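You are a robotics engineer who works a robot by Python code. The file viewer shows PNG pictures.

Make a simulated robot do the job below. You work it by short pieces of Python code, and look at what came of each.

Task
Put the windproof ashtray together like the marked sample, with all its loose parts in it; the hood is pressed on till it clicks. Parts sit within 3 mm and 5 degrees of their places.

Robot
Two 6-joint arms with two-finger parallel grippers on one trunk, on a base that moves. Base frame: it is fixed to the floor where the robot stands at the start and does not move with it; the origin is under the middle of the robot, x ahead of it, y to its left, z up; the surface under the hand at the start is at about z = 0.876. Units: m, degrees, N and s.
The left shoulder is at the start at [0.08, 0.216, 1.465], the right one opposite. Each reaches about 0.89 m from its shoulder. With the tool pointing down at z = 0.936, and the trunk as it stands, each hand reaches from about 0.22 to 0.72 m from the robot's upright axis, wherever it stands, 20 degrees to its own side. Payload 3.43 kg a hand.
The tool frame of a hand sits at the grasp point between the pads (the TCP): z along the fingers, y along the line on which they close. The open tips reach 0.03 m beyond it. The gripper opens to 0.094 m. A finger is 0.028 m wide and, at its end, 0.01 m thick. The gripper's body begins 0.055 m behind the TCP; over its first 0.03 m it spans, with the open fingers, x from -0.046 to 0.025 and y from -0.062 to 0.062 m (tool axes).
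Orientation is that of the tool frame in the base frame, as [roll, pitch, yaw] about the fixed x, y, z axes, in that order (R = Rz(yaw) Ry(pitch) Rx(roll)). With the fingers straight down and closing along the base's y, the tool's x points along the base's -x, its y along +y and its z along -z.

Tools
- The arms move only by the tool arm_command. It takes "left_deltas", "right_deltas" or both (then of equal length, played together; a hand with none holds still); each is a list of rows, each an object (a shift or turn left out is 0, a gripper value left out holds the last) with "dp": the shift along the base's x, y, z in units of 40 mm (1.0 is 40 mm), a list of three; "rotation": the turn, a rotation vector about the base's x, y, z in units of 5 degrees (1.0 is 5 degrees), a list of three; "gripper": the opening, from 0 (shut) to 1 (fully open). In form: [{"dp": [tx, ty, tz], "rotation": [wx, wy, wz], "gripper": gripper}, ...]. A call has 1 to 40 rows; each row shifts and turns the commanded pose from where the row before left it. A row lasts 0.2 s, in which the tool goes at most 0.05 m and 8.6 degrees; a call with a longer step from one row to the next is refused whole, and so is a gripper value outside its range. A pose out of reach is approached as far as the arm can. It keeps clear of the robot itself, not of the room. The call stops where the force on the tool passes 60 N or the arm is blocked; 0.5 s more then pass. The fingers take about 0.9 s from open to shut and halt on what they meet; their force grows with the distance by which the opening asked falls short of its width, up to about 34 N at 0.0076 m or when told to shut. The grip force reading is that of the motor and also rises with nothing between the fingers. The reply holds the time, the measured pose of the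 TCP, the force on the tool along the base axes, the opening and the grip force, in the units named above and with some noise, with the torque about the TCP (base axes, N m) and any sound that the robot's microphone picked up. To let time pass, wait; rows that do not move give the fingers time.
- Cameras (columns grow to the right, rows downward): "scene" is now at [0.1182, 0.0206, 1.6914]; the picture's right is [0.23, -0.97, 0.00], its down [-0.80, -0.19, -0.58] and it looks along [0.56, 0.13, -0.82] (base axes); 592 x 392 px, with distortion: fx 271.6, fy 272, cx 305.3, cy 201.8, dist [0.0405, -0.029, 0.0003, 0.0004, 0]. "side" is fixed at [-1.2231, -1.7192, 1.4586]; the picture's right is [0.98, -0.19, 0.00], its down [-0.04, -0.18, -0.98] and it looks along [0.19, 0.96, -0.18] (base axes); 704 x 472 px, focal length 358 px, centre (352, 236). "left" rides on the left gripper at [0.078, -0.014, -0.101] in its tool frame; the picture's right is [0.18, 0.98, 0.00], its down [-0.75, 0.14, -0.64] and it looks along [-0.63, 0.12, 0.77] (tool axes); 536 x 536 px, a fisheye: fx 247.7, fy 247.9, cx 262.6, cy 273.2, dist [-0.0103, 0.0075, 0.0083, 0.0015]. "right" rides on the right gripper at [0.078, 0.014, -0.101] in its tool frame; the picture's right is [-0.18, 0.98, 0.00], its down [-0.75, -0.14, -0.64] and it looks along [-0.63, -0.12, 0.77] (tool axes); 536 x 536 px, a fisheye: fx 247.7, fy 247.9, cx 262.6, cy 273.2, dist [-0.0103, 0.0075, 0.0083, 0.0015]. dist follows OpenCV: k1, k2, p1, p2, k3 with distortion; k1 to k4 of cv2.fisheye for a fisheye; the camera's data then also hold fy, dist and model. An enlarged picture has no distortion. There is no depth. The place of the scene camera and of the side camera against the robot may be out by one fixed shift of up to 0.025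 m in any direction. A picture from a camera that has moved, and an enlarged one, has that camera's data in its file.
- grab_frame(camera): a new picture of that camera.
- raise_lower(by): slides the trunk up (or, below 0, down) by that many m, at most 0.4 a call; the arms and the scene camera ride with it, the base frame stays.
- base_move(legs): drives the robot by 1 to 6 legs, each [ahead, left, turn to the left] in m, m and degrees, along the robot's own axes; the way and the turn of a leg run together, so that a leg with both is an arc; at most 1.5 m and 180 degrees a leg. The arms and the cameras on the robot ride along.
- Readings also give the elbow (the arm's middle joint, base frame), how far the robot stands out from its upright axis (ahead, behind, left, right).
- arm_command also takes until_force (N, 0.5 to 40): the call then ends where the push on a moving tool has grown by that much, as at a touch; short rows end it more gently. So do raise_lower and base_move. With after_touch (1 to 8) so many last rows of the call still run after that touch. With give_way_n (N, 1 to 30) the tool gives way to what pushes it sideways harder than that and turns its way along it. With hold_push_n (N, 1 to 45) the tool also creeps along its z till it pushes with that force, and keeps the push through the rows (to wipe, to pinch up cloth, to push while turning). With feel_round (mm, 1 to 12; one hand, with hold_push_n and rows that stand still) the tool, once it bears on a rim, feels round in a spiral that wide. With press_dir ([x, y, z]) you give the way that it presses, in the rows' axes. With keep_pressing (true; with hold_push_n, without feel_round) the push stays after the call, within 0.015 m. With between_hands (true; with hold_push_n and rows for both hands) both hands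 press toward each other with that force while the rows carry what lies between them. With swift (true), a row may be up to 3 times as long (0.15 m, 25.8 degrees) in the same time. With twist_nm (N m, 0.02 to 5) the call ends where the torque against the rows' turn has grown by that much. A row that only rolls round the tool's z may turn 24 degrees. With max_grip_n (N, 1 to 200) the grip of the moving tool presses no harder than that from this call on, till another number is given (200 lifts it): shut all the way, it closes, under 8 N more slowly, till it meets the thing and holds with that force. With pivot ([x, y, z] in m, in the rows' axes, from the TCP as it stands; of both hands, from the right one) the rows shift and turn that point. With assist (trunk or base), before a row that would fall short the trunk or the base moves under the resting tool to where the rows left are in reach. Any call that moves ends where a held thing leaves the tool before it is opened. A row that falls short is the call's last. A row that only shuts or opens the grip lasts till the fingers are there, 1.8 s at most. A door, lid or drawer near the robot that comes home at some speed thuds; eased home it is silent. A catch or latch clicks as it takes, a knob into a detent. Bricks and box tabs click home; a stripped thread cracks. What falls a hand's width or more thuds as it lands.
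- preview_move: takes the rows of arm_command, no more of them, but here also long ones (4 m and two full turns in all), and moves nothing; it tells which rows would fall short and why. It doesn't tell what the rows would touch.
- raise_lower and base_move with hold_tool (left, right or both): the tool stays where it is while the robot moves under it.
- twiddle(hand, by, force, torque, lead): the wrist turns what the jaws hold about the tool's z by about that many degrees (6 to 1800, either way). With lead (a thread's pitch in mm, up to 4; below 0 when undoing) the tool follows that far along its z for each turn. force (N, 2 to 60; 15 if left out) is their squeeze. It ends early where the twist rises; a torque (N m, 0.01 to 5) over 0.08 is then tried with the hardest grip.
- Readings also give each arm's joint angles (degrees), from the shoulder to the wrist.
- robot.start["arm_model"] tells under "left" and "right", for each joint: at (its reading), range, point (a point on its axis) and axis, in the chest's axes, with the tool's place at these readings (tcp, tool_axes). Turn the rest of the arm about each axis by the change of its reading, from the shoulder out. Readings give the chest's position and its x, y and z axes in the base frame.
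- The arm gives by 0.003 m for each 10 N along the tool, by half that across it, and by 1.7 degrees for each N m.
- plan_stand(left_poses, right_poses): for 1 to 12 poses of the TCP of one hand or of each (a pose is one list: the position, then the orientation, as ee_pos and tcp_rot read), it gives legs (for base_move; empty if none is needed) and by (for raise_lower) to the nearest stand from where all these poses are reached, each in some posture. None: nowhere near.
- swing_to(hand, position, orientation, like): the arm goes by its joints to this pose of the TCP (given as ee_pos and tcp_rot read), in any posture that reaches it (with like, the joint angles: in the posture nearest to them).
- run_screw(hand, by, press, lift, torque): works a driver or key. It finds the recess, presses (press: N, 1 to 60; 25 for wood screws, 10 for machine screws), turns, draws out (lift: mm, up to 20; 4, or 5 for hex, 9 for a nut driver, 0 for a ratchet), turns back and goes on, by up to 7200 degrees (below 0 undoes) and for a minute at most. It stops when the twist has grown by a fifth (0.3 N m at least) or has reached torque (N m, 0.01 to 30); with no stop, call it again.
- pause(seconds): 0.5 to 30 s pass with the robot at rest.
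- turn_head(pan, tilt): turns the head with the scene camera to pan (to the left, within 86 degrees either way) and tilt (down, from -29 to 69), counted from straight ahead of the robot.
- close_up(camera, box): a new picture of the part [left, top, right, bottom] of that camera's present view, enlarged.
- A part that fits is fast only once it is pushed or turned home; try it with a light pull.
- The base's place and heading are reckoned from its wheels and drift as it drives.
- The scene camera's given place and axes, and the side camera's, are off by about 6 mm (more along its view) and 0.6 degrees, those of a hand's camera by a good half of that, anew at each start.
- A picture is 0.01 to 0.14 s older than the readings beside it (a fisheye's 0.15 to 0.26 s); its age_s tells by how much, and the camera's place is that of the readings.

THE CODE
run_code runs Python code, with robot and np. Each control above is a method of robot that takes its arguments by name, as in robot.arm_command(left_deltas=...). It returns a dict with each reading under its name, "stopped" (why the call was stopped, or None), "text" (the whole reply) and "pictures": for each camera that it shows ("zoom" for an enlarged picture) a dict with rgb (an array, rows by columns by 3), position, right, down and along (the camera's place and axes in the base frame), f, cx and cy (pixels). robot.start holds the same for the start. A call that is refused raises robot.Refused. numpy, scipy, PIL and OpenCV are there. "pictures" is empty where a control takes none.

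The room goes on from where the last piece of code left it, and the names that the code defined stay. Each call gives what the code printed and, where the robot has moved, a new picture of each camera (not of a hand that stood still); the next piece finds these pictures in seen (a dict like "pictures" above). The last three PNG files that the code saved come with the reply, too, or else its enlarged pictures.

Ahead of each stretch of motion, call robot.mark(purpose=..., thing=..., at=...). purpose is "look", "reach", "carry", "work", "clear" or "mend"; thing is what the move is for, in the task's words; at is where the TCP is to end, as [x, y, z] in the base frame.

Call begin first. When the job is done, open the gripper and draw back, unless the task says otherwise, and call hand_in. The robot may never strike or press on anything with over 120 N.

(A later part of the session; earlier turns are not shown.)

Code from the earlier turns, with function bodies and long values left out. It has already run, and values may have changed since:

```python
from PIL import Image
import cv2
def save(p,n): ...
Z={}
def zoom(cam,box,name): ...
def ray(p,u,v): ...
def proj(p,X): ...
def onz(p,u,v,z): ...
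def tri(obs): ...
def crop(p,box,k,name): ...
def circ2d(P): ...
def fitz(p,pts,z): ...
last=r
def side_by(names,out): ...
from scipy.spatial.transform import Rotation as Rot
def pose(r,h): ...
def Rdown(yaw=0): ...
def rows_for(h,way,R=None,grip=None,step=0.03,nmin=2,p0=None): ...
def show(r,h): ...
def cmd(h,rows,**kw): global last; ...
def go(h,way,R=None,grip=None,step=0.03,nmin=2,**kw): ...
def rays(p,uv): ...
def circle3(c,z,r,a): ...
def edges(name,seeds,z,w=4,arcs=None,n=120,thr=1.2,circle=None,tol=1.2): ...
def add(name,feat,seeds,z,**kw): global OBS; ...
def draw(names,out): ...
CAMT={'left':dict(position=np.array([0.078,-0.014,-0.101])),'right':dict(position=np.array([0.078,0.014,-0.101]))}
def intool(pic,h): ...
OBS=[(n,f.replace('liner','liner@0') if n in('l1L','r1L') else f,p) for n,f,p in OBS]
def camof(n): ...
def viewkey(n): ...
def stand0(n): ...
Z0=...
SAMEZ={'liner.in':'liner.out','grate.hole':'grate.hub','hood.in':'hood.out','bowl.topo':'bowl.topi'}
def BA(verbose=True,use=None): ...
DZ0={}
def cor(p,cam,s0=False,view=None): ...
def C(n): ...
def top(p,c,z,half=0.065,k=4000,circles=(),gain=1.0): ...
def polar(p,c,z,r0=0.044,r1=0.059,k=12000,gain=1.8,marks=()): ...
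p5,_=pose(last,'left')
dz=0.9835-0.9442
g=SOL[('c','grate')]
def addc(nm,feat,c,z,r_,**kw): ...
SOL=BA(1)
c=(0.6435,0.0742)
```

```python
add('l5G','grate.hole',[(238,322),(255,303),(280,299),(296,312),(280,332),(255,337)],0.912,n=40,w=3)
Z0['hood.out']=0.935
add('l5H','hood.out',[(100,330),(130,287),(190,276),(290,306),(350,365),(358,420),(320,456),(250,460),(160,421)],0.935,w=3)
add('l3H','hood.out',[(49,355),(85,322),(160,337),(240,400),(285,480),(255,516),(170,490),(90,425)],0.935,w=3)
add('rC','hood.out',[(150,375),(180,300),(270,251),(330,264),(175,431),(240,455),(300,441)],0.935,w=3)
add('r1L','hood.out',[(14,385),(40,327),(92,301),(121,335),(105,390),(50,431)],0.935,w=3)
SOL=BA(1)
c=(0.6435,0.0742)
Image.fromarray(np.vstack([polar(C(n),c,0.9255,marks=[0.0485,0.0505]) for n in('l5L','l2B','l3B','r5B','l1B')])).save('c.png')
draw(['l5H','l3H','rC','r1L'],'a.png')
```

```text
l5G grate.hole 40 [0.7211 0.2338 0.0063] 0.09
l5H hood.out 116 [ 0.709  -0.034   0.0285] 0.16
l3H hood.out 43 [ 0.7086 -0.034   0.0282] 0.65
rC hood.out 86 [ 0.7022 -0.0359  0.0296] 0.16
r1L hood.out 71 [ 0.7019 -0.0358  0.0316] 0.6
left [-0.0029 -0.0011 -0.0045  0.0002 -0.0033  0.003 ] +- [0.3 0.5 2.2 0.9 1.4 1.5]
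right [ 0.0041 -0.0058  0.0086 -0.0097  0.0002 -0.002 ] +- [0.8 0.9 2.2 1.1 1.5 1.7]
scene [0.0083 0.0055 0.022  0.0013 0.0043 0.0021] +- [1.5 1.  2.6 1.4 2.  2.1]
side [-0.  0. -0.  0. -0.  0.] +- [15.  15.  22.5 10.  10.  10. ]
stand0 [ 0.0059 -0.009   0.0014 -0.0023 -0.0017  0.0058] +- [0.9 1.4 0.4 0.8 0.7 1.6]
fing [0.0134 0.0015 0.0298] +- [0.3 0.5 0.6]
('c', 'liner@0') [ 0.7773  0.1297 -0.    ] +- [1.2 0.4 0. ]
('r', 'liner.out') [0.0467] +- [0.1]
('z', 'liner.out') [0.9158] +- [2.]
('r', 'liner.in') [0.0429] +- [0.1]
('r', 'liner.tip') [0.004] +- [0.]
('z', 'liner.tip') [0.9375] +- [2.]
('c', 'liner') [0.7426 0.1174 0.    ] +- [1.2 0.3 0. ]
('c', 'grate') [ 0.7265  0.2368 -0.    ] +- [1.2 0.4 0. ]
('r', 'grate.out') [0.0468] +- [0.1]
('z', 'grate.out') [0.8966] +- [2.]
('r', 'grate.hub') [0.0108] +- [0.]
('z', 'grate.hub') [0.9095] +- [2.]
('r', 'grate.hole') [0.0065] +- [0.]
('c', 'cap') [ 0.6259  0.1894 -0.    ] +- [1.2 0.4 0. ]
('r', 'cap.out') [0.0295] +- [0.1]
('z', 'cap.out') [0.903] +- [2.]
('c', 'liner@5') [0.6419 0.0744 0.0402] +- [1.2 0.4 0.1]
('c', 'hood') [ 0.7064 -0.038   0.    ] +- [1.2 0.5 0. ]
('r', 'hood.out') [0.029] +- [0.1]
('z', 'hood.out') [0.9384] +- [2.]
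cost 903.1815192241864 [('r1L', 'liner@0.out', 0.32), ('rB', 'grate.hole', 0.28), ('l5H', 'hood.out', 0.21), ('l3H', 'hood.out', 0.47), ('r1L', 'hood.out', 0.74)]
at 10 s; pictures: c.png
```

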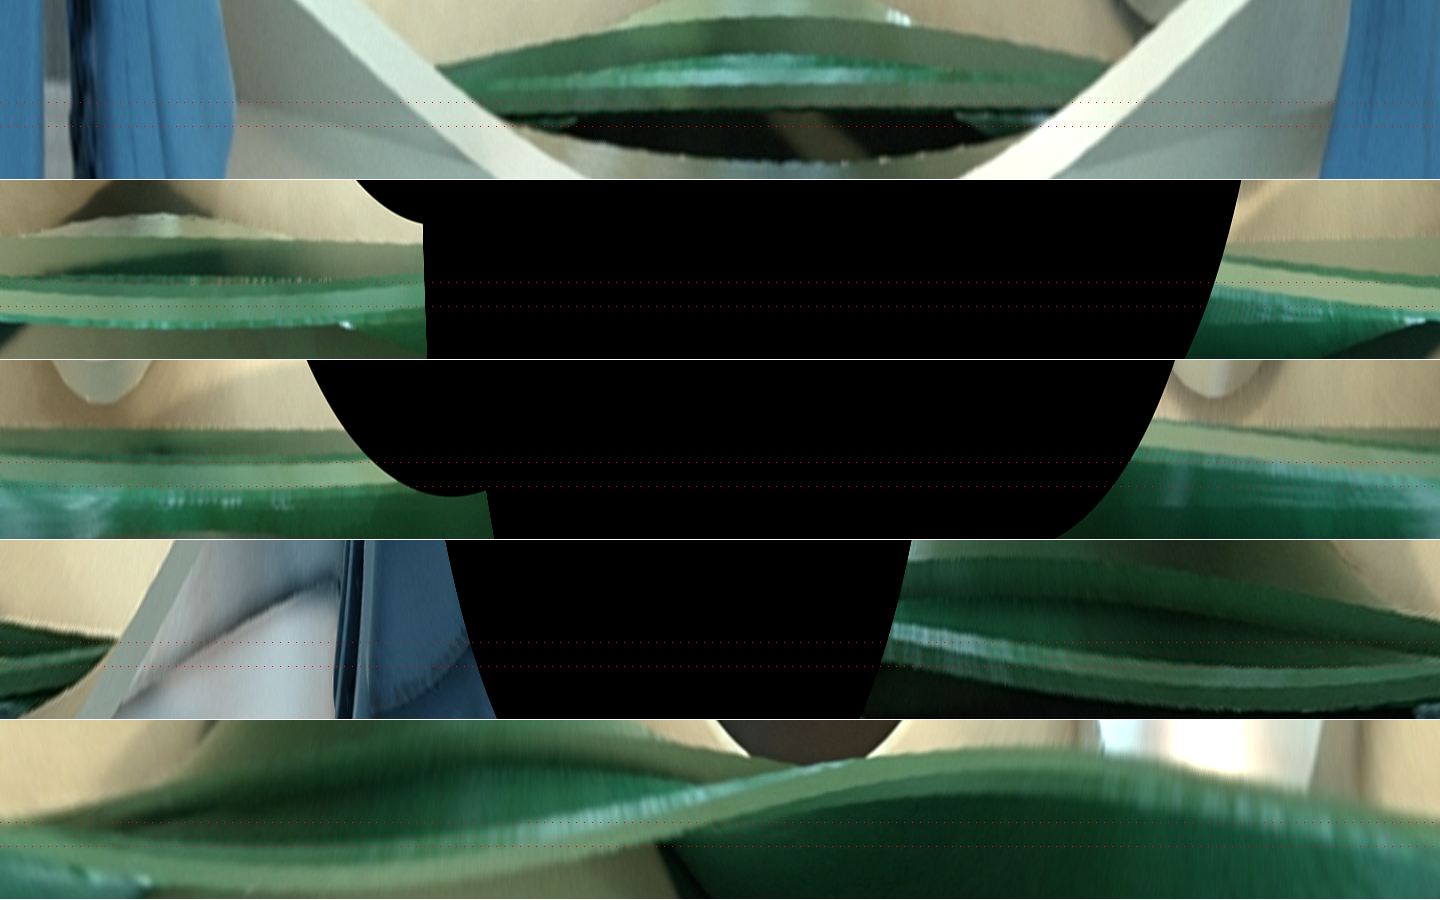

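```python
OBS=[o for o in OBS if not(o[1]=='hood.out' and o[0] in('l3H','r1L'))]
SOL=BA(0)
def F_(inst,ft):
    key=inst.split('@')[0]+'.'+ft; c=SOL[('c',inst)]; return c,SOL[('z',SAMEZ.get(key,key))][0]+c[2],SOL[('r',key)][0]
for nm in('l3H','r1H','s1C'): addc(nm,'hood.out',*F_('hood','out'),w=3)
SOL=BA(1)
c=(0.6428,0.0738)
Image.fromarray(np.vstack([polar(C(n),c,0.9265,marks=[0.0485,0.0505]) for n in('l5L','l2B','l3B','r5B','l1B')])).save('c.png')
```

```text
l3H hood.out 115 [ 0.7104 -0.0344  0.0287] 0.36
r1H hood.out 117 [ 0.7022 -0.034   0.0297] 0.23
s1C hood.out 120 [ 0.7092 -0.0262  0.0292] 0.13
left [-0.0029 -0.0016 -0.0035 -0.0021 -0.004   0.0073] +- [0.3 0.5 2.2 0.9 1.3 1.5]
right [ 0.001  -0.0008  0.008  -0.0063 -0.0025 -0.0059] +- [0.8 0.9 2.2 1.1 1.5 1.6]
scene [0.0098 0.0051 0.0118 0.0007 0.004  0.0023] +- [1.3 0.9 2.6 1.3 1.7 2. ]
side [-0. -0.  0.  0.  0. -0.] +- [15.  15.  22.5 10.  10.  10. ]
stand0 [ 0.0029 -0.0012 -0.      0.0006  0.0007  0.0019] +- [0.9 1.4 0.4 0.8 0.7 1.6]
fing [0.0133 0.0013 0.0299] +- [0.3 0.5 0.6]
('c', 'liner@0') [0.7803 0.13   0.    ] +- [1.2 0.4 0. ]
('r', 'liner.out') [0.0474] +- [0.1]
('z', 'liner.out') [0.9124] +- [2.]
('r', 'liner.in') [0.0435] +- [0.1]
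('r', 'liner.tip') [0.004] +- [0.]
('z', 'liner.tip') [0.9343] +- [2.]
('c', 'liner') [ 0.7439  0.1174 -0.    ] +- [1.2 0.3 0. ]
('c', 'grate') [ 0.7286  0.2386 -0.    ] +- [1.2 0.4 0. ]
('r', 'grate.out') [0.0474] +- [0.1]
('z', 'grate.out') [0.8936] +- [2.]
('r', 'grate.hub') [0.0109] +- [0.]
('z', 'grate.hub') [0.9065] +- [2.]
('r', 'grate.hole') [0.0066] +- [0.]
('c', 'cap') [ 0.6267  0.1908 -0.    ] +- [1.2 0.4 0. ]
('r', 'cap.out') [0.0297] +- [0.1]
('z', 'cap.out') [0.9004] +- [2.]
('c', 'liner@5') [0.6435 0.0744 0.0405] +- [1.2 0.4 0.1]
('c', 'hood') [ 0.7073 -0.0386  0.    ] +- [1.2 0.5 0. ]
('r', 'hood.out') [0.0288] +- [0.1]
('z', 'hood.out') [0.9362] +- [2.]
cost 110.14556992616042 []
at 10 s; pictures: c.png
```

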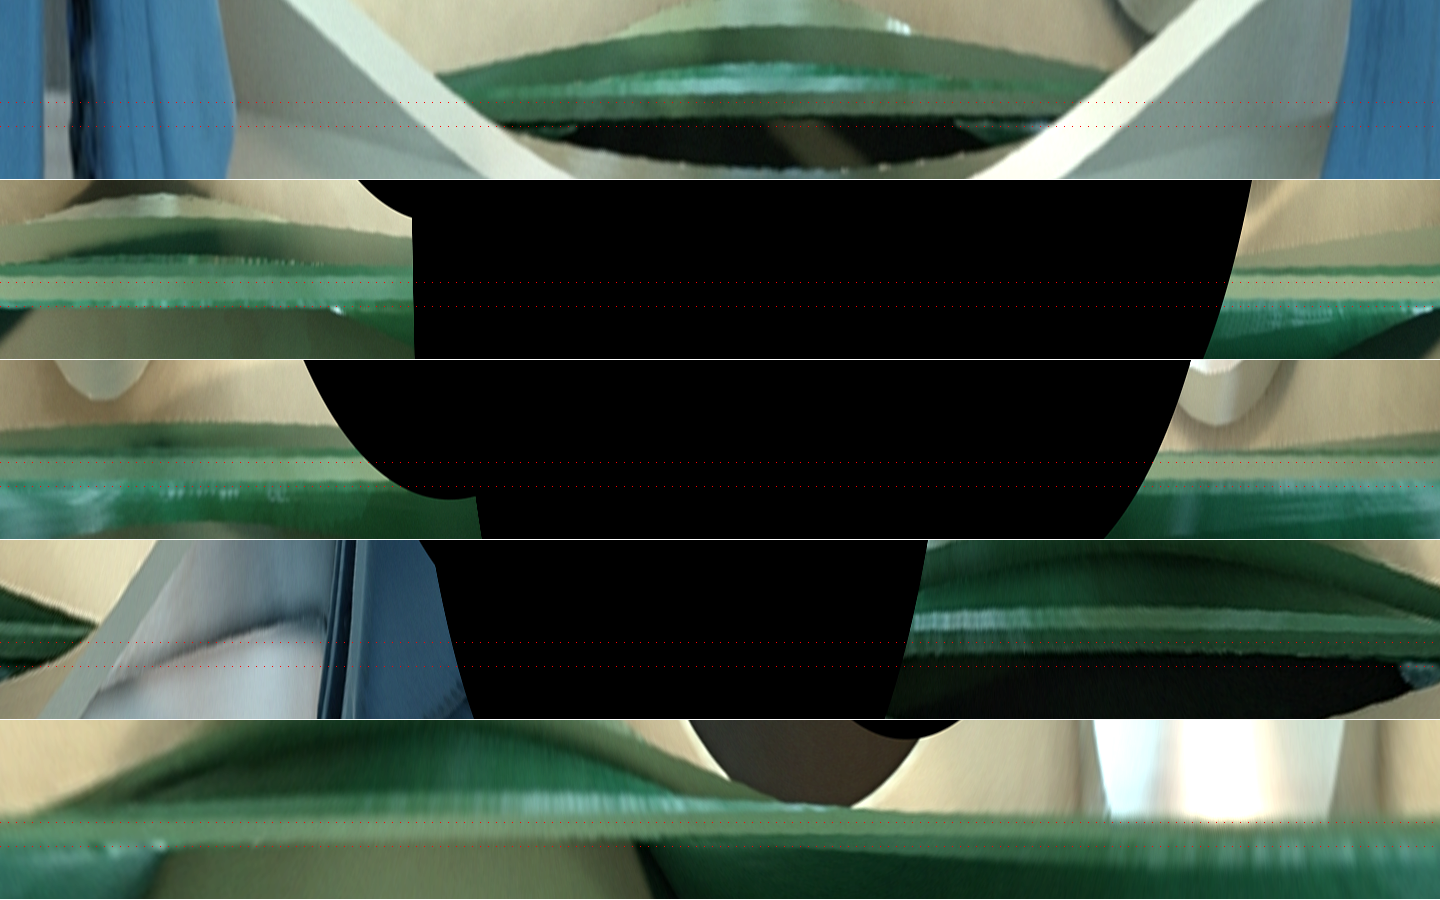

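```python
def mm(x,y,z,**k): return dict(dp=[x/40,y/40,z/40],**k)
cmd('left',[mm(-0.8,-0.6,-3)]+[mm(0,0,-4.5)]*6+[mm(0,0,-2.5)]*5,until_force=4);
zoom('left',[165,115,365,315],'l6L'); zoom('side',[572,238,622,272],'d6');
```

```text
{'left_ee_pos': [0.6434, 0.0731, 0.952], 'left_tcp_rot': [-180.0, 0.1, 179.8], 'left_wrist_force': [-0.4, -0.3, 0.7], 'left_torque': [0.02, -0.05, 0.01], 'left_finger_gap': 0.0109, 'left_grasp_force': 20.3, 'left_joint angles': [-9.9, 12.6, 0.0, 90.8, 0.0, -103.5, 9.4], "left joints allow a turn about the tool's z of": [180.0, -160.0]} stopped: stopped in row 11 (left hand): the force on the tool changed by as much as was asked; the commanded pose now lies on the row's line, as far along as the tool got t 12.6
   left joints allow a turn about the tool's z of: [180.0, -160.0]
   trunk travel left (down, up): [-0.796, 0.044]
   stopped in row 11 (left hand): the force on the tool changed by as much as was asked; the commanded pose now lies on the row's line, as far along as the tool got
l6L (536, 536, 3) {'f': 531.1, 'cx': 260.5, 'cy': 432.1}
d6 (472, 704, 3) {'f': 4977.1, 'cx': -3049.2, 'cy': -27.8}
at 13 s; pictures: scene, left, side, l6L.png, d6.png
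```

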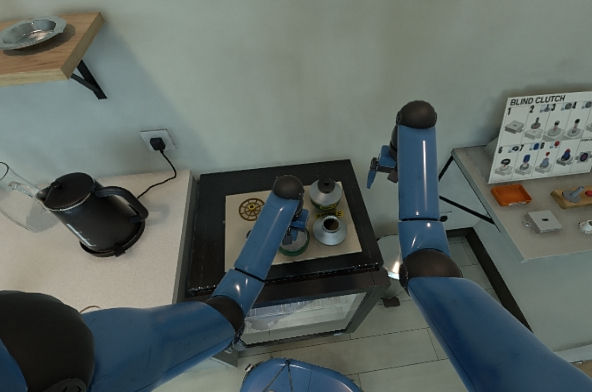

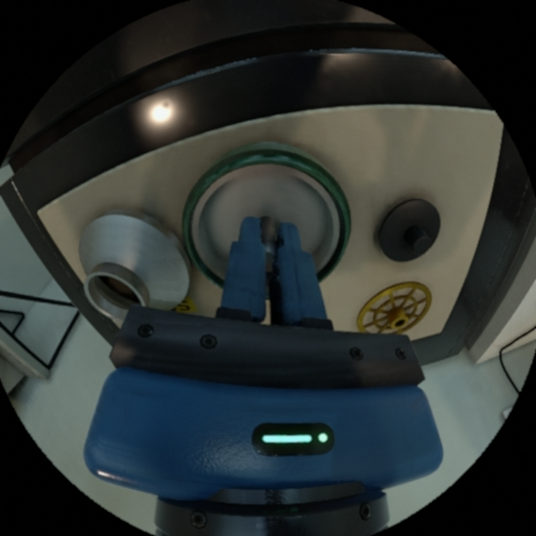

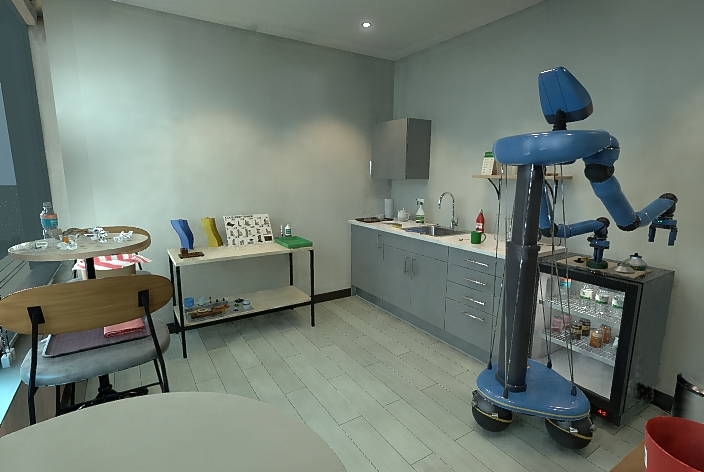

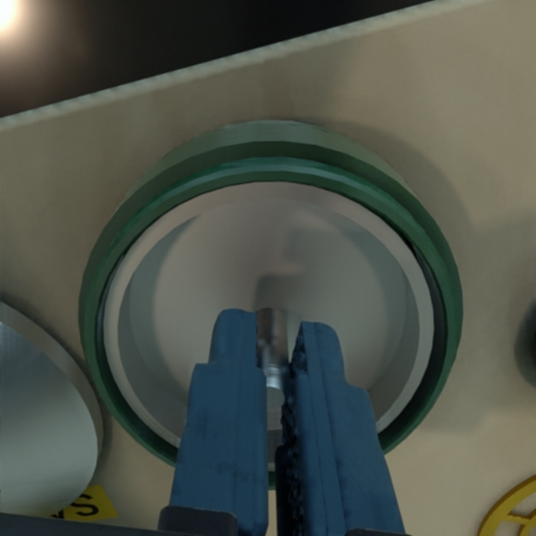

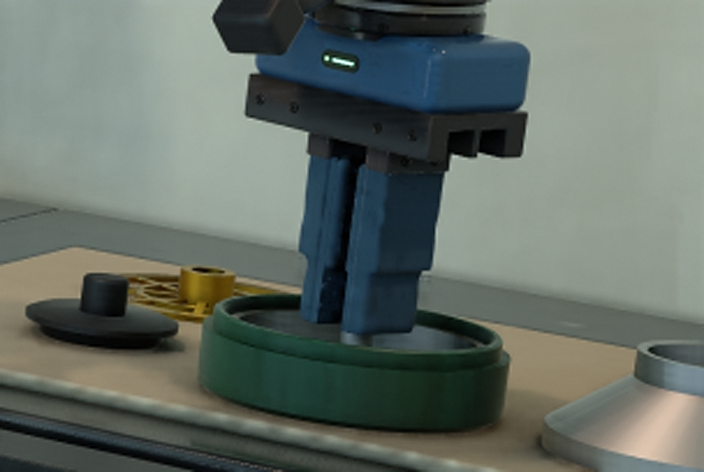

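```python
robot.mark(purpose='clear',thing='ashtray liner',at=[0.643,0.074,0.985])
cmd('left',[{'gripper':0.45}])
zoom('left',[165,115,365,315],'l7L')
robot.mark(purpose='reach',thing='ashtray grate',at=[0.7286,0.2386,0.927])
p,_=pose(last,'left')
go('left',[[p[0],p[1],0.995],[0.7286,0.2386,0.975],[0.7286,0.2386,0.944]],Rdown(),step=0.032)
zoom('left',[180,120,355,295],'l8G'); zoom('side',[572,244,606,267],'d8');
```

```text
{'left_ee_pos': [0.6437, 0.0731, 0.9516], 'left_tcp_rot': [-180.0, 0.1, 179.8], 'left_wrist_force': [-0.6, 0.5, 0.3], 'left_mean force': [-0.16, 0.11, 0.37], 'left_torque': [0.01, 0.01, 0.02], 'left_finger_gap': 0.0422, 'left_grasp_force': 0.1, 'left_joint angles': [-9.9, 12.6, 0.0, 90.8, 0.0, -103.4, 9.4], "left joints allow a turn about the tool's z of": [180.0, -160.0]} stopped: None t 13.6
   left joints allow a turn about the tool's z of: [180.0, -160.0]
   trunk travel left (down, up): [-0.796, 0.044]
l7L (536, 536, 3) {'f': 531.1, 'cx': 260.5, 'cy': 432.1}
{'left_ee_pos': [0.729, 0.2389, 0.9459], 'left_tcp_rot': [-179.8, -0.2, -179.8], 'left_wrist_force': [-0.3, -0.7, -0.6], 'left_torque': [-0.03, 0.0, 0.01], 'left_finger_gap': 0.0422, 'left_grasp_force': 0.0, 'left_joint angles': [10.0, 27.8, 0.0, 67.0, 0.2, -95.1, -10.0], "left joints allow a turn about the tool's z of": [160.0, -180.0]} stopped: None t 16.1
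   left joints allow a turn about the tool's z of: [160.0, -180.0]
   trunk travel left (down, up): [-0.796, 0.044]
l8G (536, 536, 3) {'f': 623.7, 'cx': 251.1, 'cy': 474.6}
d8 (472, 704, 3) {'f': 5736.4, 'cx': -3440.0, 'cy': -76.0}
at 16 s; pictures: scene, left, side, l7L.png, l8G.png, d8.png
```

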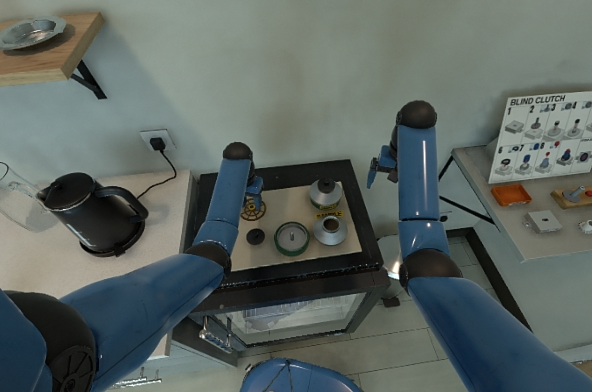

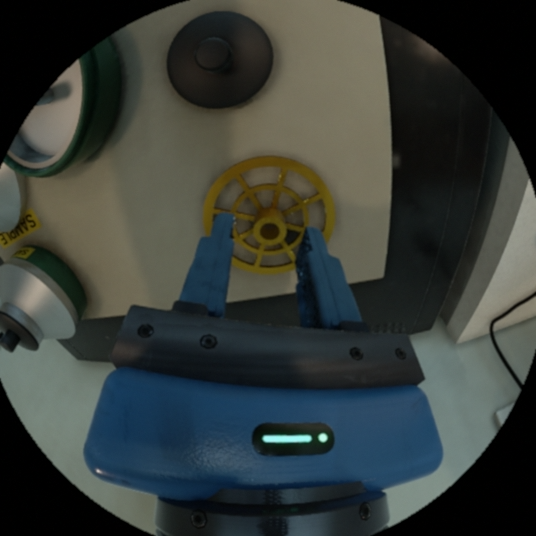

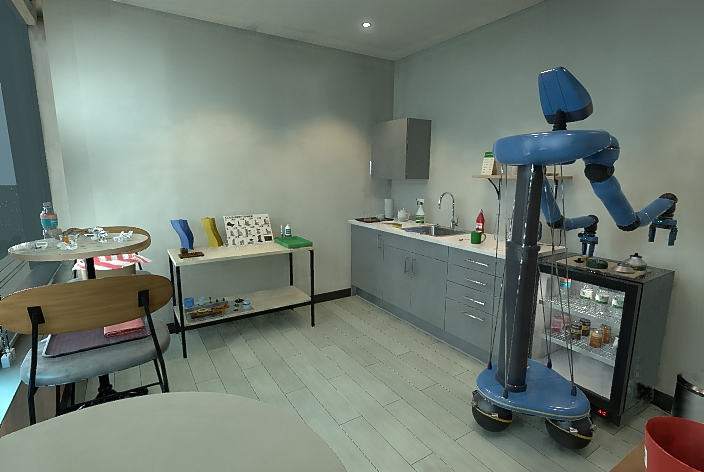

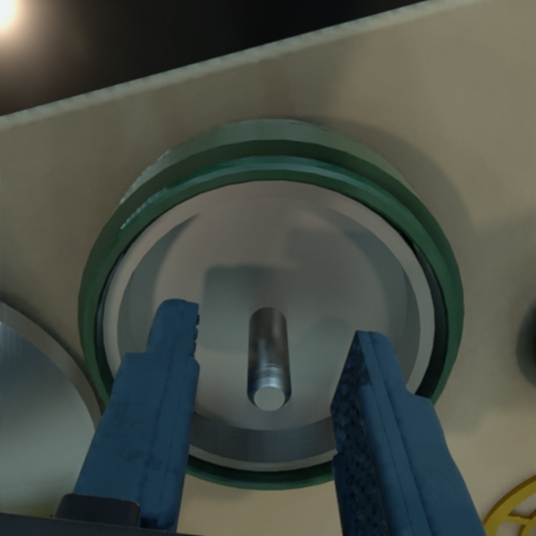

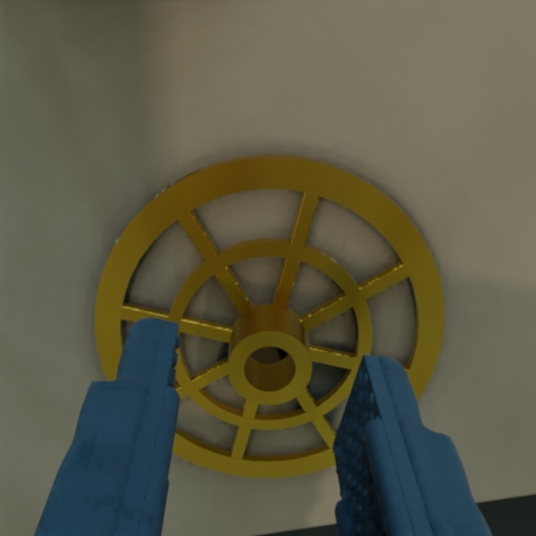

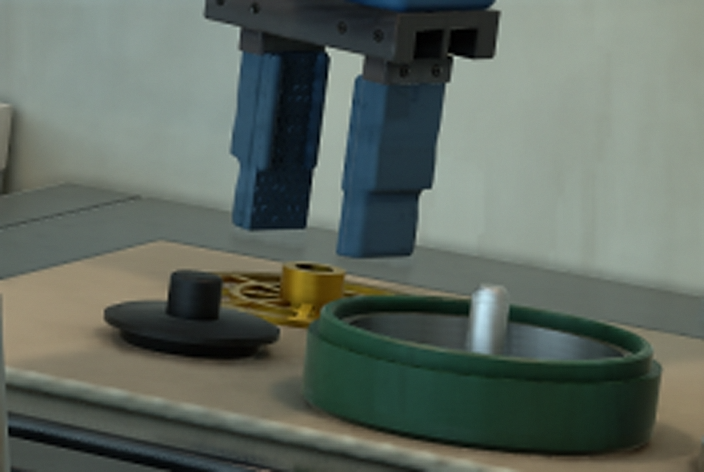

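```python
zoom('left',[180,35,262,112],'l8C')
addc('l8G','grate.hole',*F_('grate','hole'),n=40,w=5); addc('l8G','grate.hub',*F_('grate','hub'),n=40,w=4); addc('l8G','grate.out',*F_('grate','out'),arcs=[(-120,120)],w=6)
addc('l8C','cap.out',*F_('cap','out'),w=8)
DZ0['liner@in']=0.008
add('l7L','liner@in.tip',[(254,398),(269,387),(285,398),(269,411)],0.943,n=24,w=2.5)
add('l7L','liner@in.in',[(117,325),(420,325),(270,463),(160,240),(385,245)],0.921,w=3)
add('l7L','liner@in.out',[(103,325),(434,325),(270,471),(130,252),(410,250)],0.921,w=3,arcs=[(-125,125)])
SOL=BA(1)
def tcp_true(n):
    h=camof(n); A=np.array([Z[n][k] for k in('right','down','along')]).T; At=np.array([CAMT[h][k] for k in('right','down','along')]).T
    v=SOL.get(viewkey(n),np.zeros(6)); R=Rot.from_rotvec(v[3:]).as_matrix()@A@At.T
    p=Z[n]['position']+v[:3]-R@CAMT[h]['position']; return p,p+R@[0,0,0.03],Rot.from_matrix(R@Rdown().T).as_rotvec(degrees=True)
print(tcp_true('l8G'))
```

```text
l8C (536, 536, 3) {'f': 725.7, 'cx': 457.8, 'cy': 1089.6}
l8G grate.hole 40 [0.7292 0.2432 0.0066] 0.08
l8G grate.hub 36 [0.7292 0.2433 0.0109] 0.26
l8G grate.out 53 [0.7292 0.2432 0.047 ] 0.14
l8C cap.out 13 [0.6294 0.1944 0.0289] 0.68
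l7L liner@in.tip 19 [0.6428 0.0758 0.0039] 0.18
l7L liner@in.in 79 [0.6431 0.0759 0.0427] 0.19
l7L liner@in.out 50 [0.6431 0.0759 0.0466] 0.14
left [-0.0029 -0.0015 -0.0035 -0.0014 -0.0036  0.0063] +- [0.3 0.5 2.2 0.8 1.3 1.5]
right [ 0.0013 -0.0005  0.0081 -0.0063 -0.0013 -0.0073] +- [0.8 0.8 2.2 1.  1.4 1.6]
scene [0.0104 0.0049 0.0118 0.0007 0.003  0.0009] +- [1.3 0.9 2.6 1.3 1.7 2. ]
side [-0. -0.  0.  0.  0.  0.] +- [15.  15.  22.5 10.  10.  10. ]
stand0 [ 0.0028 -0.0015 -0.0001  0.0005  0.0008  0.0018] +- [0.9 1.4 0.4 0.8 0.7 1.6]
fing [0.0133 0.0013 0.0299] +- [0.3 0.5 0.6]
('c', 'liner@0') [0.7801 0.1303 0.    ] +- [1.2 0.3 0. ]
('r', 'liner.out') [0.0474] +- [0.1]
('z', 'liner.out') [0.9125] +- [2.]
('r', 'liner.in') [0.0435] +- [0.1]
('r', 'liner.tip') [0.004] +- [0.]
('z', 'liner.tip') [0.9344] +- [2.]
('c', 'liner') [ 0.7438  0.1176 -0.    ] +- [1.2 0.3 0. ]
('c', 'grate') [ 0.7282  0.2388 -0.    ] +- [1.2 0.4 0. ]
('r', 'grate.out') [0.0474] +- [0.1]
('z', 'grate.out') [0.8937] +- [2.]
('r', 'grate.hub') [0.0109] +- [0.]
('z', 'grate.hub') [0.9067] +- [2.]
('r', 'grate.hole') [0.0066] +- [0.]
('c', 'cap') [ 0.6264  0.1908 -0.    ] +- [1.2 0.4 0. ]
('r', 'cap.out') [0.0296] +- [0.1]
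('z', 'cap.out') [0.9007] +- [2.]
('c', 'liner@5') [0.6434 0.0745 0.0405] +- [1.2 0.4 0.1]
('c', 'hood') [ 0.7074 -0.0384  0.    ] +- [1.2 0.5 0. ]
('r', 'hood.out') [0.0288] +- [0.1]
('z', 'hood.out') [0.9363] +- [2.]
('c', 'liner@in') [0.6419 0.0722 0.008 ] +- [1.3 0.5 0.5]
cost 146.53194047929125 [('l8C', 'cap.out', 0.38)]
(array([0.7284, 0.237 , 0.9459]), array([0.7283, 0.2368, 0.9159]), array([-0.4487,  0.2338, -0.0479]))
at 16 s; pictures: l8C.png
```

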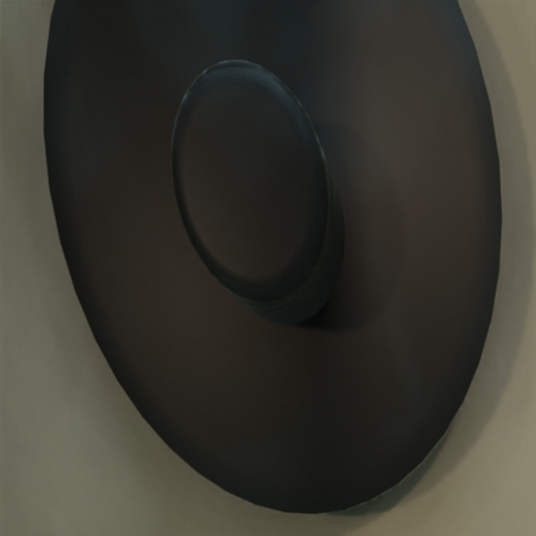

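```python
OBS=[o for o in OBS if o[0]!='l8C']
cmd('left',[mm(0,1.0,-7),mm(0,0.7,-8),mm(0,0,-4.8),{'gripper':0.0}],max_grip_n=25)
P9=last
zoom('left',[180,135,355,310],'l9G'); zoom('side',[572,244,606,267],'d9');
```

```text
{'left_ee_pos': [0.7267, 0.2404, 0.925], 'left_tcp_rot': [-179.8, -0.2, -179.8], 'left_wrist_force': [0.1, 1.2, 0.3], 'left_torque': [0.02, 0.02, 0.0], 'left_finger_gap': 0.021, 'left_grasp_force': 22.1, 'left_joint angles': [10.3, 28.1, 0.0, 62.8, 0.1, -91.2, -10.3], "left joints allow a turn about the tool's z of": [160.0, -180.0]} stopped: None t 18.2
   left joints allow a turn about the tool's z of: [160.0, -180.0]
   trunk travel left (down, up): [-0.796, 0.044]
l9G (536, 536, 3) {'f': 643.2, 'cx': 251.2, 'cy': 430.1}
d9 (472, 704, 3) {'f': 5736.4, 'cx': -3440.0, 'cy': -76.0}
at 18 s; pictures: scene, left, side, l9G.png, d9.png
```

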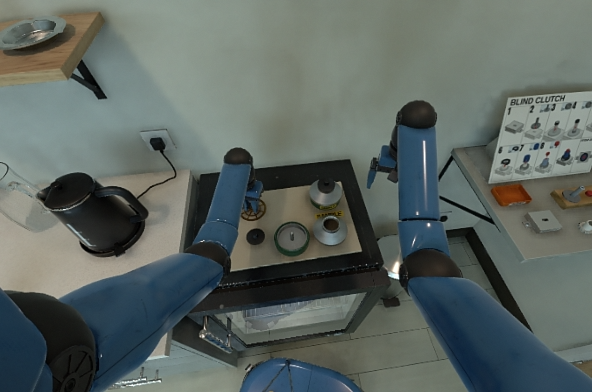

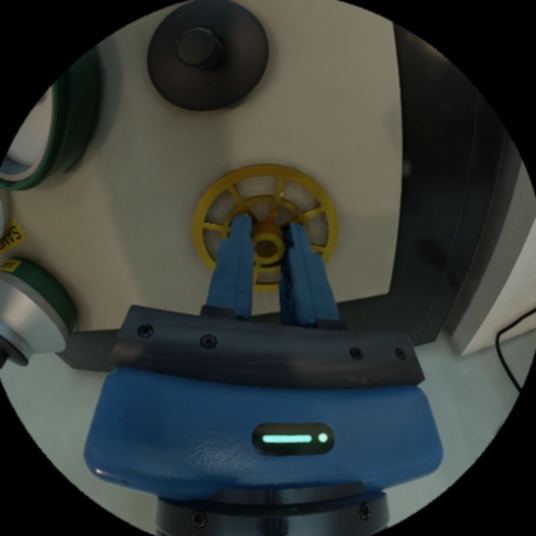

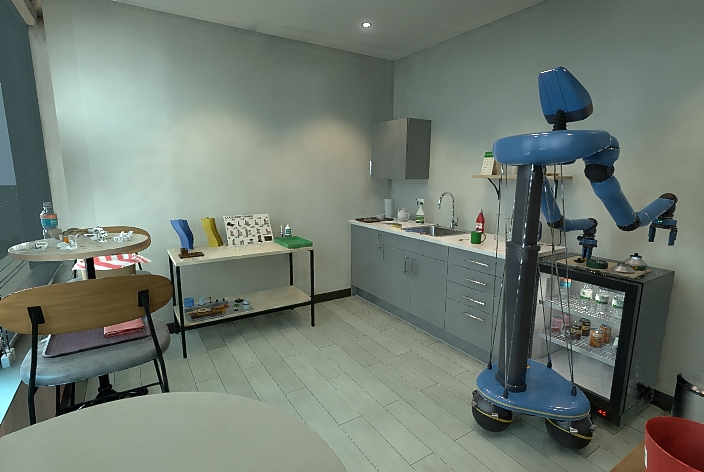

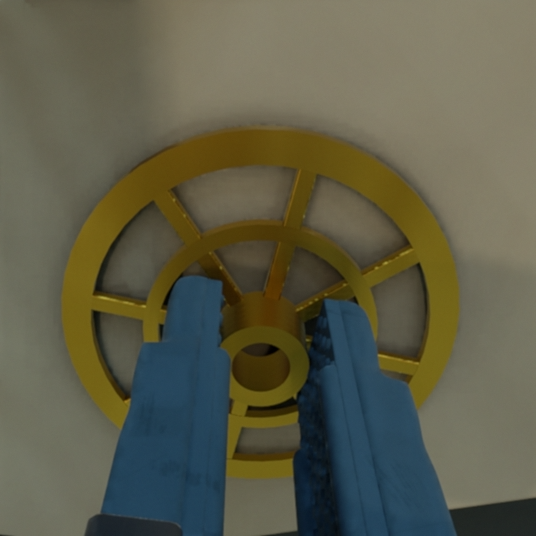

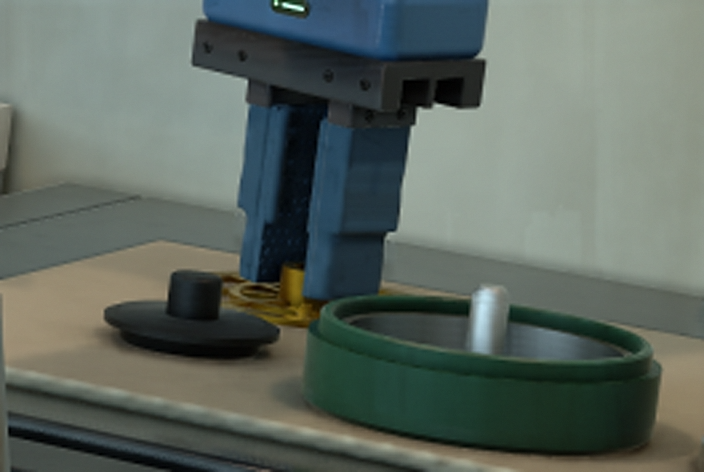

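```python
robot.mark(purpose='carry',thing='ashtray grate',at=[0.642,0.0725,0.955])
p,_=pose(last,'left')
go('left',[[p[0]-0.003,p[1]-0.006,0.985],[0.6415,0.0730,1.000],[0.6415,0.0730,0.983]],Rdown(),step=0.03)
zoom('left',[175,125,360,310],'l10G'); zoom('side',[580,240,614,263],'d10'); zoom('right',[410,30,475,95],'r10B');
```

```text
{'left_ee_pos': [0.644, 0.0733, 0.9825], 'left_tcp_rot': [179.9, -0.2, -180.0], 'left_wrist_force': [0.3, -0.1, -1.3], 'left_torque': [-0.01, 0.05, 0.0], 'left_finger_gap': 0.0209, 'left_grasp_force': 21.7, 'left_joint angles': [-9.9, 13.5, 0.0, 95.2, 0.0, -108.8, 9.6], "left joints allow a turn about the tool's z of": [180.0, -160.0]} stopped: None t 20.9
   left joints allow a turn about the tool's z of: [180.0, -160.0]
   trunk travel left (down, up): [-0.796, 0.044]
l10G (536, 536, 3) {'f': 592.9, 'cx': 252.0, 'cy': 436.8}
d10 (472, 704, 3) {'f': 5736.4, 'cx': -3568.0, 'cy': -12.0}
r10B (536, 536, 3) {'f': 415.9, 'cx': -356.1, 'cy': 891.7}
at 21 s; pictures: scene, left, side, l10G.png, d10.png, r10B.png
```

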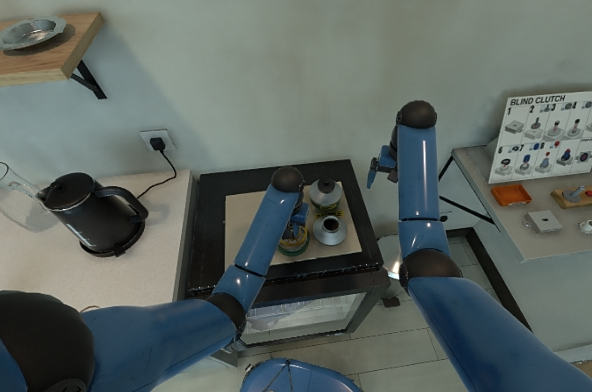

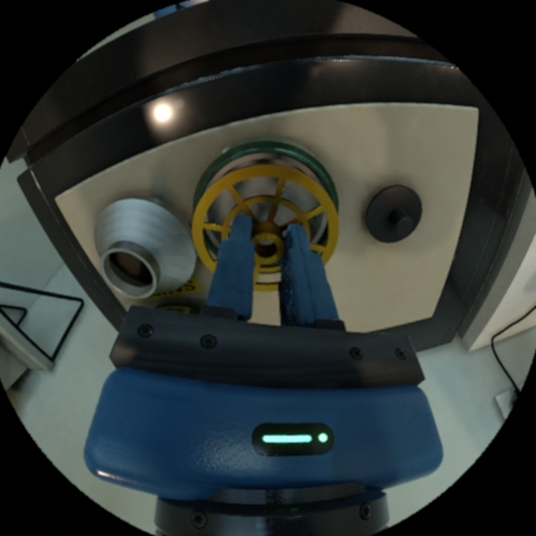

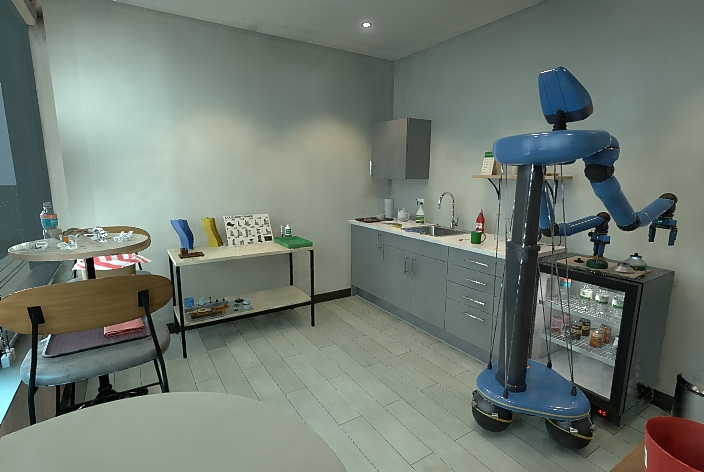

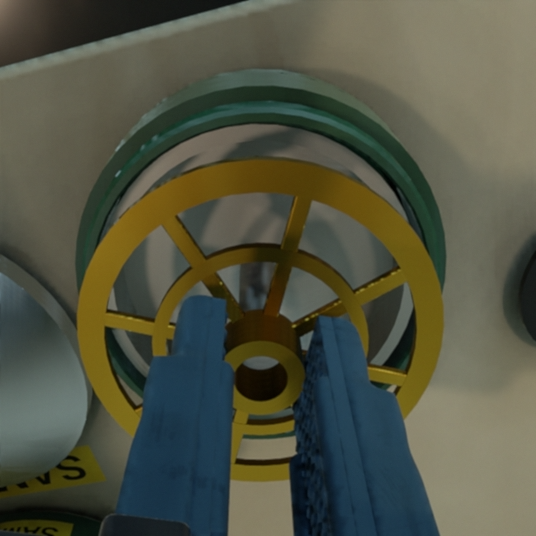

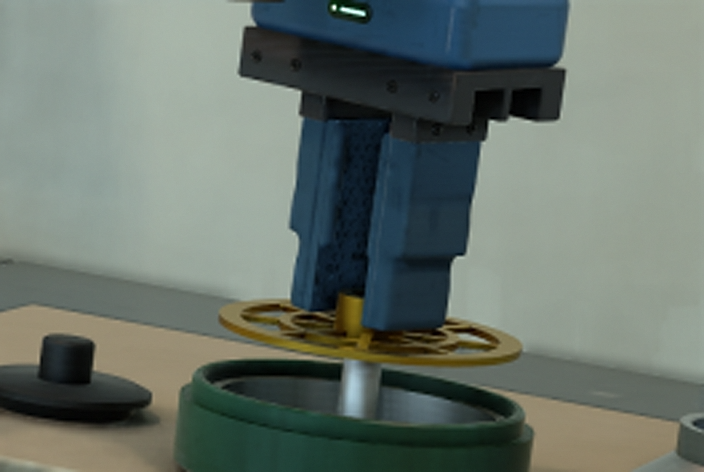

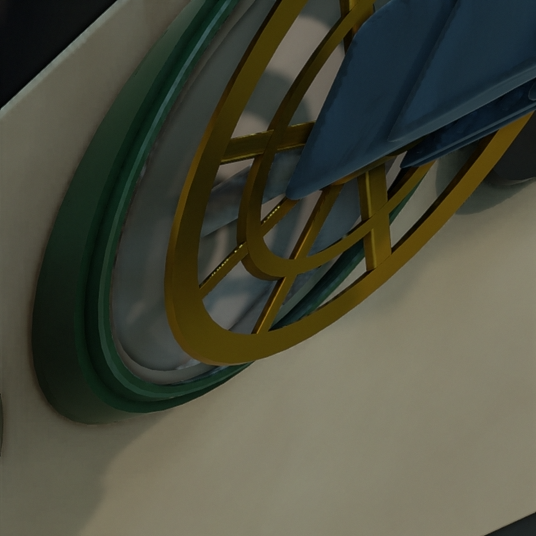

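```python
zoom('left',[357,177,430,250],'l10C'); zoom('left',[88,190,203,305],'l10H')
addc('l10C','cap.out',*F_('cap','out'),arcs=[(-20,150)],w=10); addc('l10H','hood.out',*F_('hood','out'),w=5)
DZ0['grate@10']=0.057
add('l10G','grate@10.hole',[(235,378),(261,356),(287,379),(261,401)],0.964,n=40,w=3)
add('l10G','grate@10.out',[(77,325),(443,325),(262,480),(110,412),(420,398)],0.951,arcs=[(-110,110)])
add('r10B','grate@10.out',[(530,115),(440,222),(340,314),(240,364),(195,352)],0.951,arcs=[(-10,120)])
addc('l10G','liner@in.in',*F_('liner@in','in'),arcs=[(130,230)],w=3,thr=0.8)
SOL=BA(1)
c=(0.6427,0.0738)
Image.fromarray(np.vstack([polar(C(n),c,0.9257,marks=[0.049,0.051]) for n in('l10G','l7L','r10B')]+[polar(C(n),SOL[('c','liner@in')],0.9205,r0=0.038,r1=0.053,marks=[0.0435,0.0474]) for n in('l10G','r10B')])).save('c.png')
draw(['l10G','r10B'],'a.png')
```

```text
l10C (536, 536, 3) {'f': 1175.5, 'cx': -473.1, 'cy': 615.7}
l10H (536, 536, 3) {'f': 824.5, 'cx': 738.8, 'cy': 379.4}
l10C cap.out 57 [0.627  0.1922 0.0294] 0.18
l10H hood.out 115 [ 0.7094 -0.0346  0.0287] 0.21
l10G grate@10.hole 34 [0.6441 0.0759 0.0066] 0.21
l10G grate@10.out 40 [0.6444 0.076  0.047 ] 0.18
r10B grate@10.out 28 [0.6346 0.0835 0.0503] 0.29
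l10G liner@in.in 24 [0.6438 0.0758 0.0429] 0.28
left [-0.003  -0.0015 -0.0033 -0.0014 -0.0034  0.0067] +- [0.3 0.5 2.2 0.7 1.1 1.3]
right [ 0.0002 -0.0002  0.008  -0.0063 -0.0021 -0.0071] +- [0.7 0.8 2.2 1.  1.3 1.5]
scene [0.0106 0.005  0.0095 0.0007 0.0033 0.0013] +- [1.2 0.9 2.5 1.3 1.6 1.8]
side [-0.  0. -0.  0.  0.  0.] +- [15.  15.  22.5 10.  10.  10. ]
stand0 [ 0.0024 -0.001   0.      0.0007  0.0006  0.0021] +- [0.9 1.3 0.4 0.8 0.7 1.6]
fing [0.0133 0.0013 0.0299] +- [0.3 0.5 0.6]
('c', 'liner@0') [0.7805 0.1301 0.    ] +- [1.2 0.3 0. ]
('r', 'liner.out') [0.0475] +- [0.1]
('z', 'liner.out') [0.912] +- [1.9]
('r', 'liner.in') [0.0437] +- [0.1]
('r', 'liner.tip') [0.004] +- [0.]
('z', 'liner.tip') [0.9339] +- [1.9]
('c', 'liner') [ 0.7441  0.1174 -0.    ] +- [1.2 0.3 0. ]
('c', 'grate') [ 0.7285  0.2389 -0.    ] +- [1.2 0.4 0. ]
('r', 'grate.out') [0.0475] +- [0.1]
('z', 'grate.out') [0.8931] +- [2.]
('r', 'grate.hub') [0.011] +- [0.]
('z', 'grate.hub') [0.9061] +- [1.9]
('r', 'grate.hole') [0.0066] +- [0.]
('c', 'cap') [ 0.6264  0.1909 -0.    ] +- [1.2 0.3 0. ]
('r', 'cap.out') [0.0298] +- [0.1]
('z', 'cap.out') [0.8999] +- [2.]
('c', 'liner@5') [0.6434 0.0742 0.0406] +- [1.2 0.3 0.1]
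('c', 'hood') [ 0.7075 -0.0391  0.    ] +- [1.2 0.4 0. ]
('r', 'hood.out') [0.0289] +- [0.1]
('z', 'hood.out') [0.9358] +- [1.9]
('c', 'liner@in') [0.6427 0.0727 0.0081] +- [1.2 0.3 0.4]
('c', 'grate@10') [0.6429 0.0728 0.0576] +- [1.2 0.3 0.2]
cost 138.7392822790682 []
at 21 s; pictures: l10H.png, c.png, a.png
```

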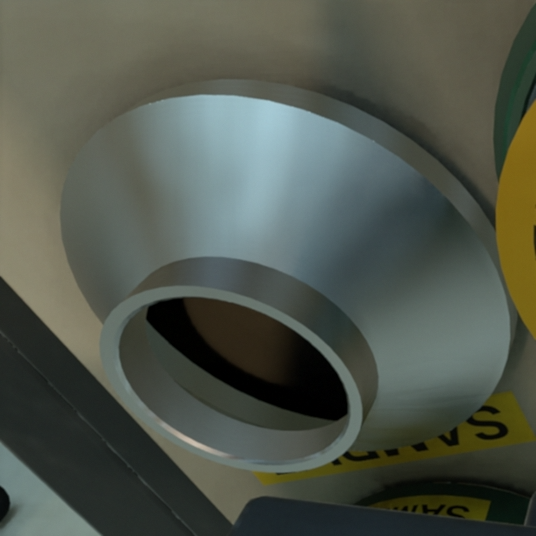

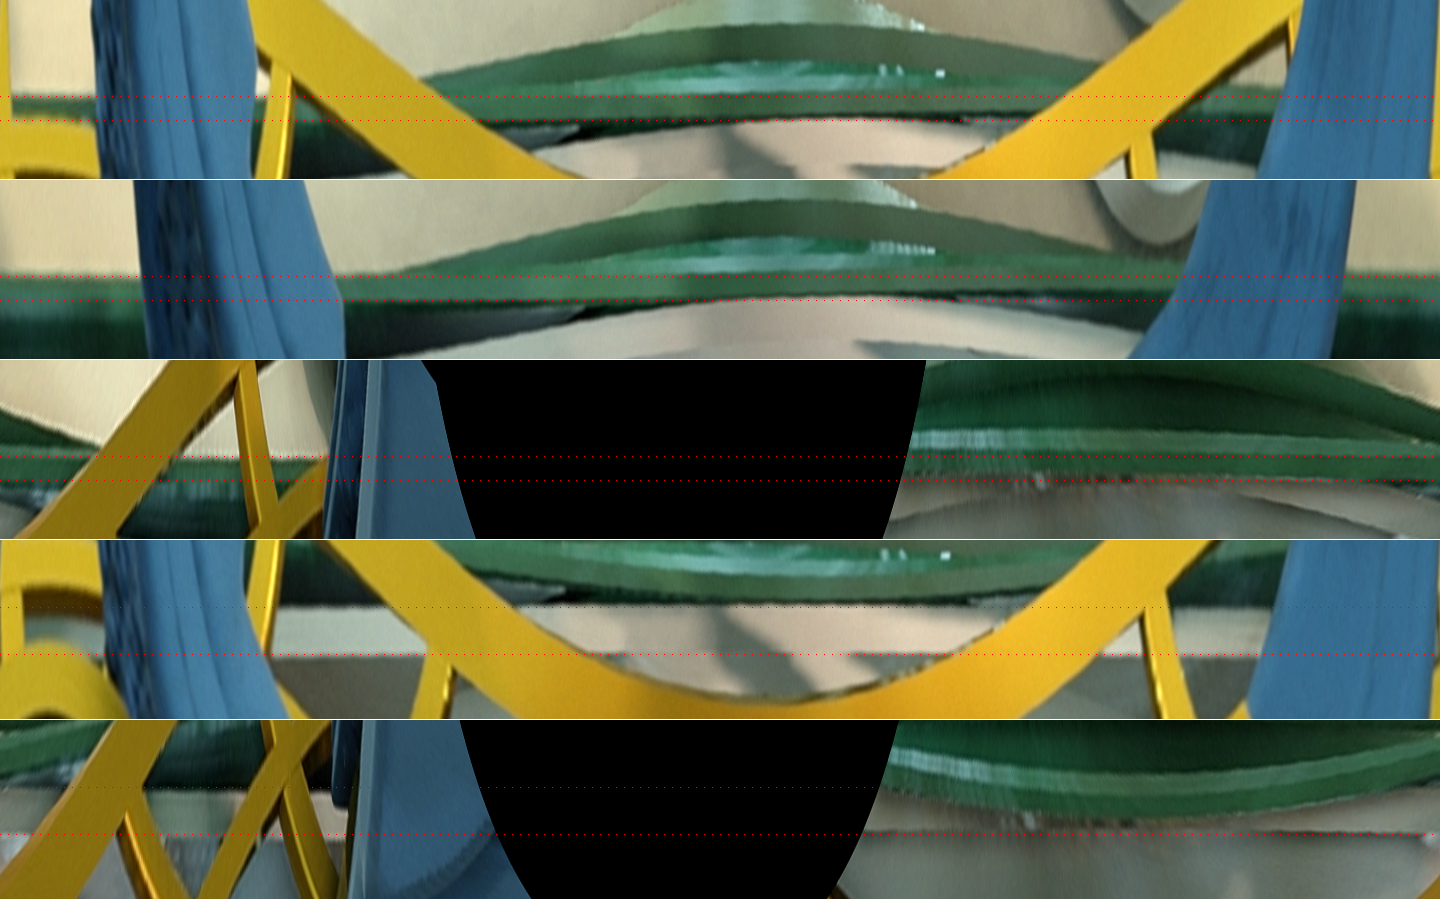

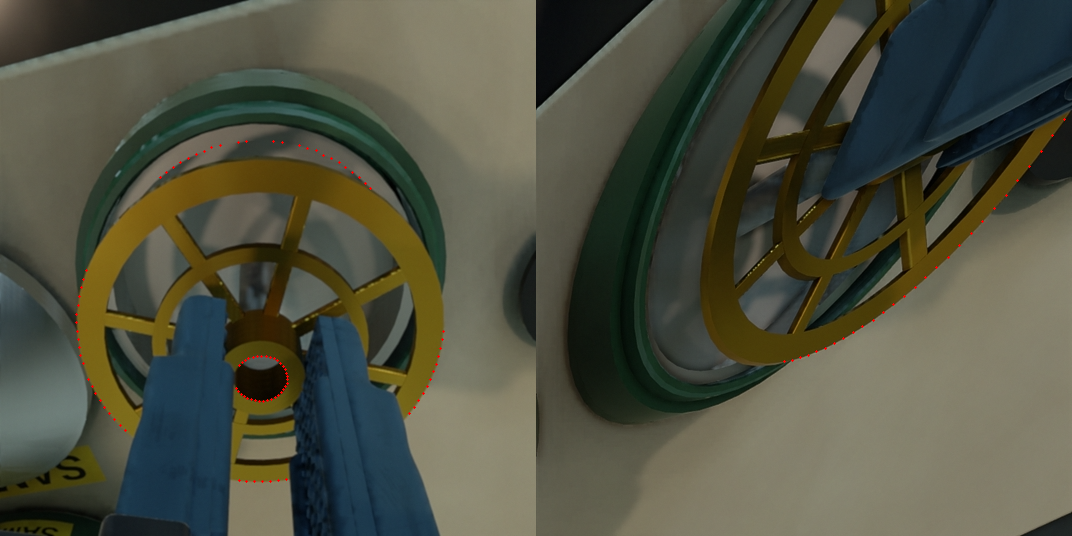

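```python
cmd('left',[mm(-0.3,0.5,-3)]+[mm(0,0.05,-4)]*5+[mm(0,0,-2.5)]*4,until_force=4);
zoom('left',[175,125,360,310],'l11G'); zoom('side',[580,244,614,267],'d11');
```

```text
{'left_ee_pos': [0.6425, 0.0738, 0.9535], 'left_tcp_rot': [179.9, -0.2, -180.0], 'left_wrist_force': [0.4, 0.5, 1.2], 'left_torque': [0.0, 0.01, 0.0], 'left_finger_gap': 0.0209, 'left_grasp_force': 22.2, 'left_joint angles': [-9.8, 12.6, 0.0, 91.4, 0.0, -104.2, 9.4], "left joints allow a turn about the tool's z of": [180.0, -160.0]} stopped: stopped in row 10 (left hand): the force on the tool changed by as much as was asked; the commanded pose now lies on the row's line, as far along as the tool got t 23.3
   left joints allow a turn about the tool's z of: [180.0, -160.0]
   trunk travel left (down, up): [-0.796, 0.044]
   stopped in row 10 (left hand): the force on the tool changed by as much as was asked; the commanded pose now lies on the row's line, as far along as the tool got
l11G (536, 536, 3) {'f': 592.9, 'cx': 252.0, 'cy': 436.8}
d11 (472, 704, 3) {'f': 5736.4, 'cx': -3568.0, 'cy': -76.0}
at 23 s; pictures: scene, left, side, l11G.png, d11.png
```

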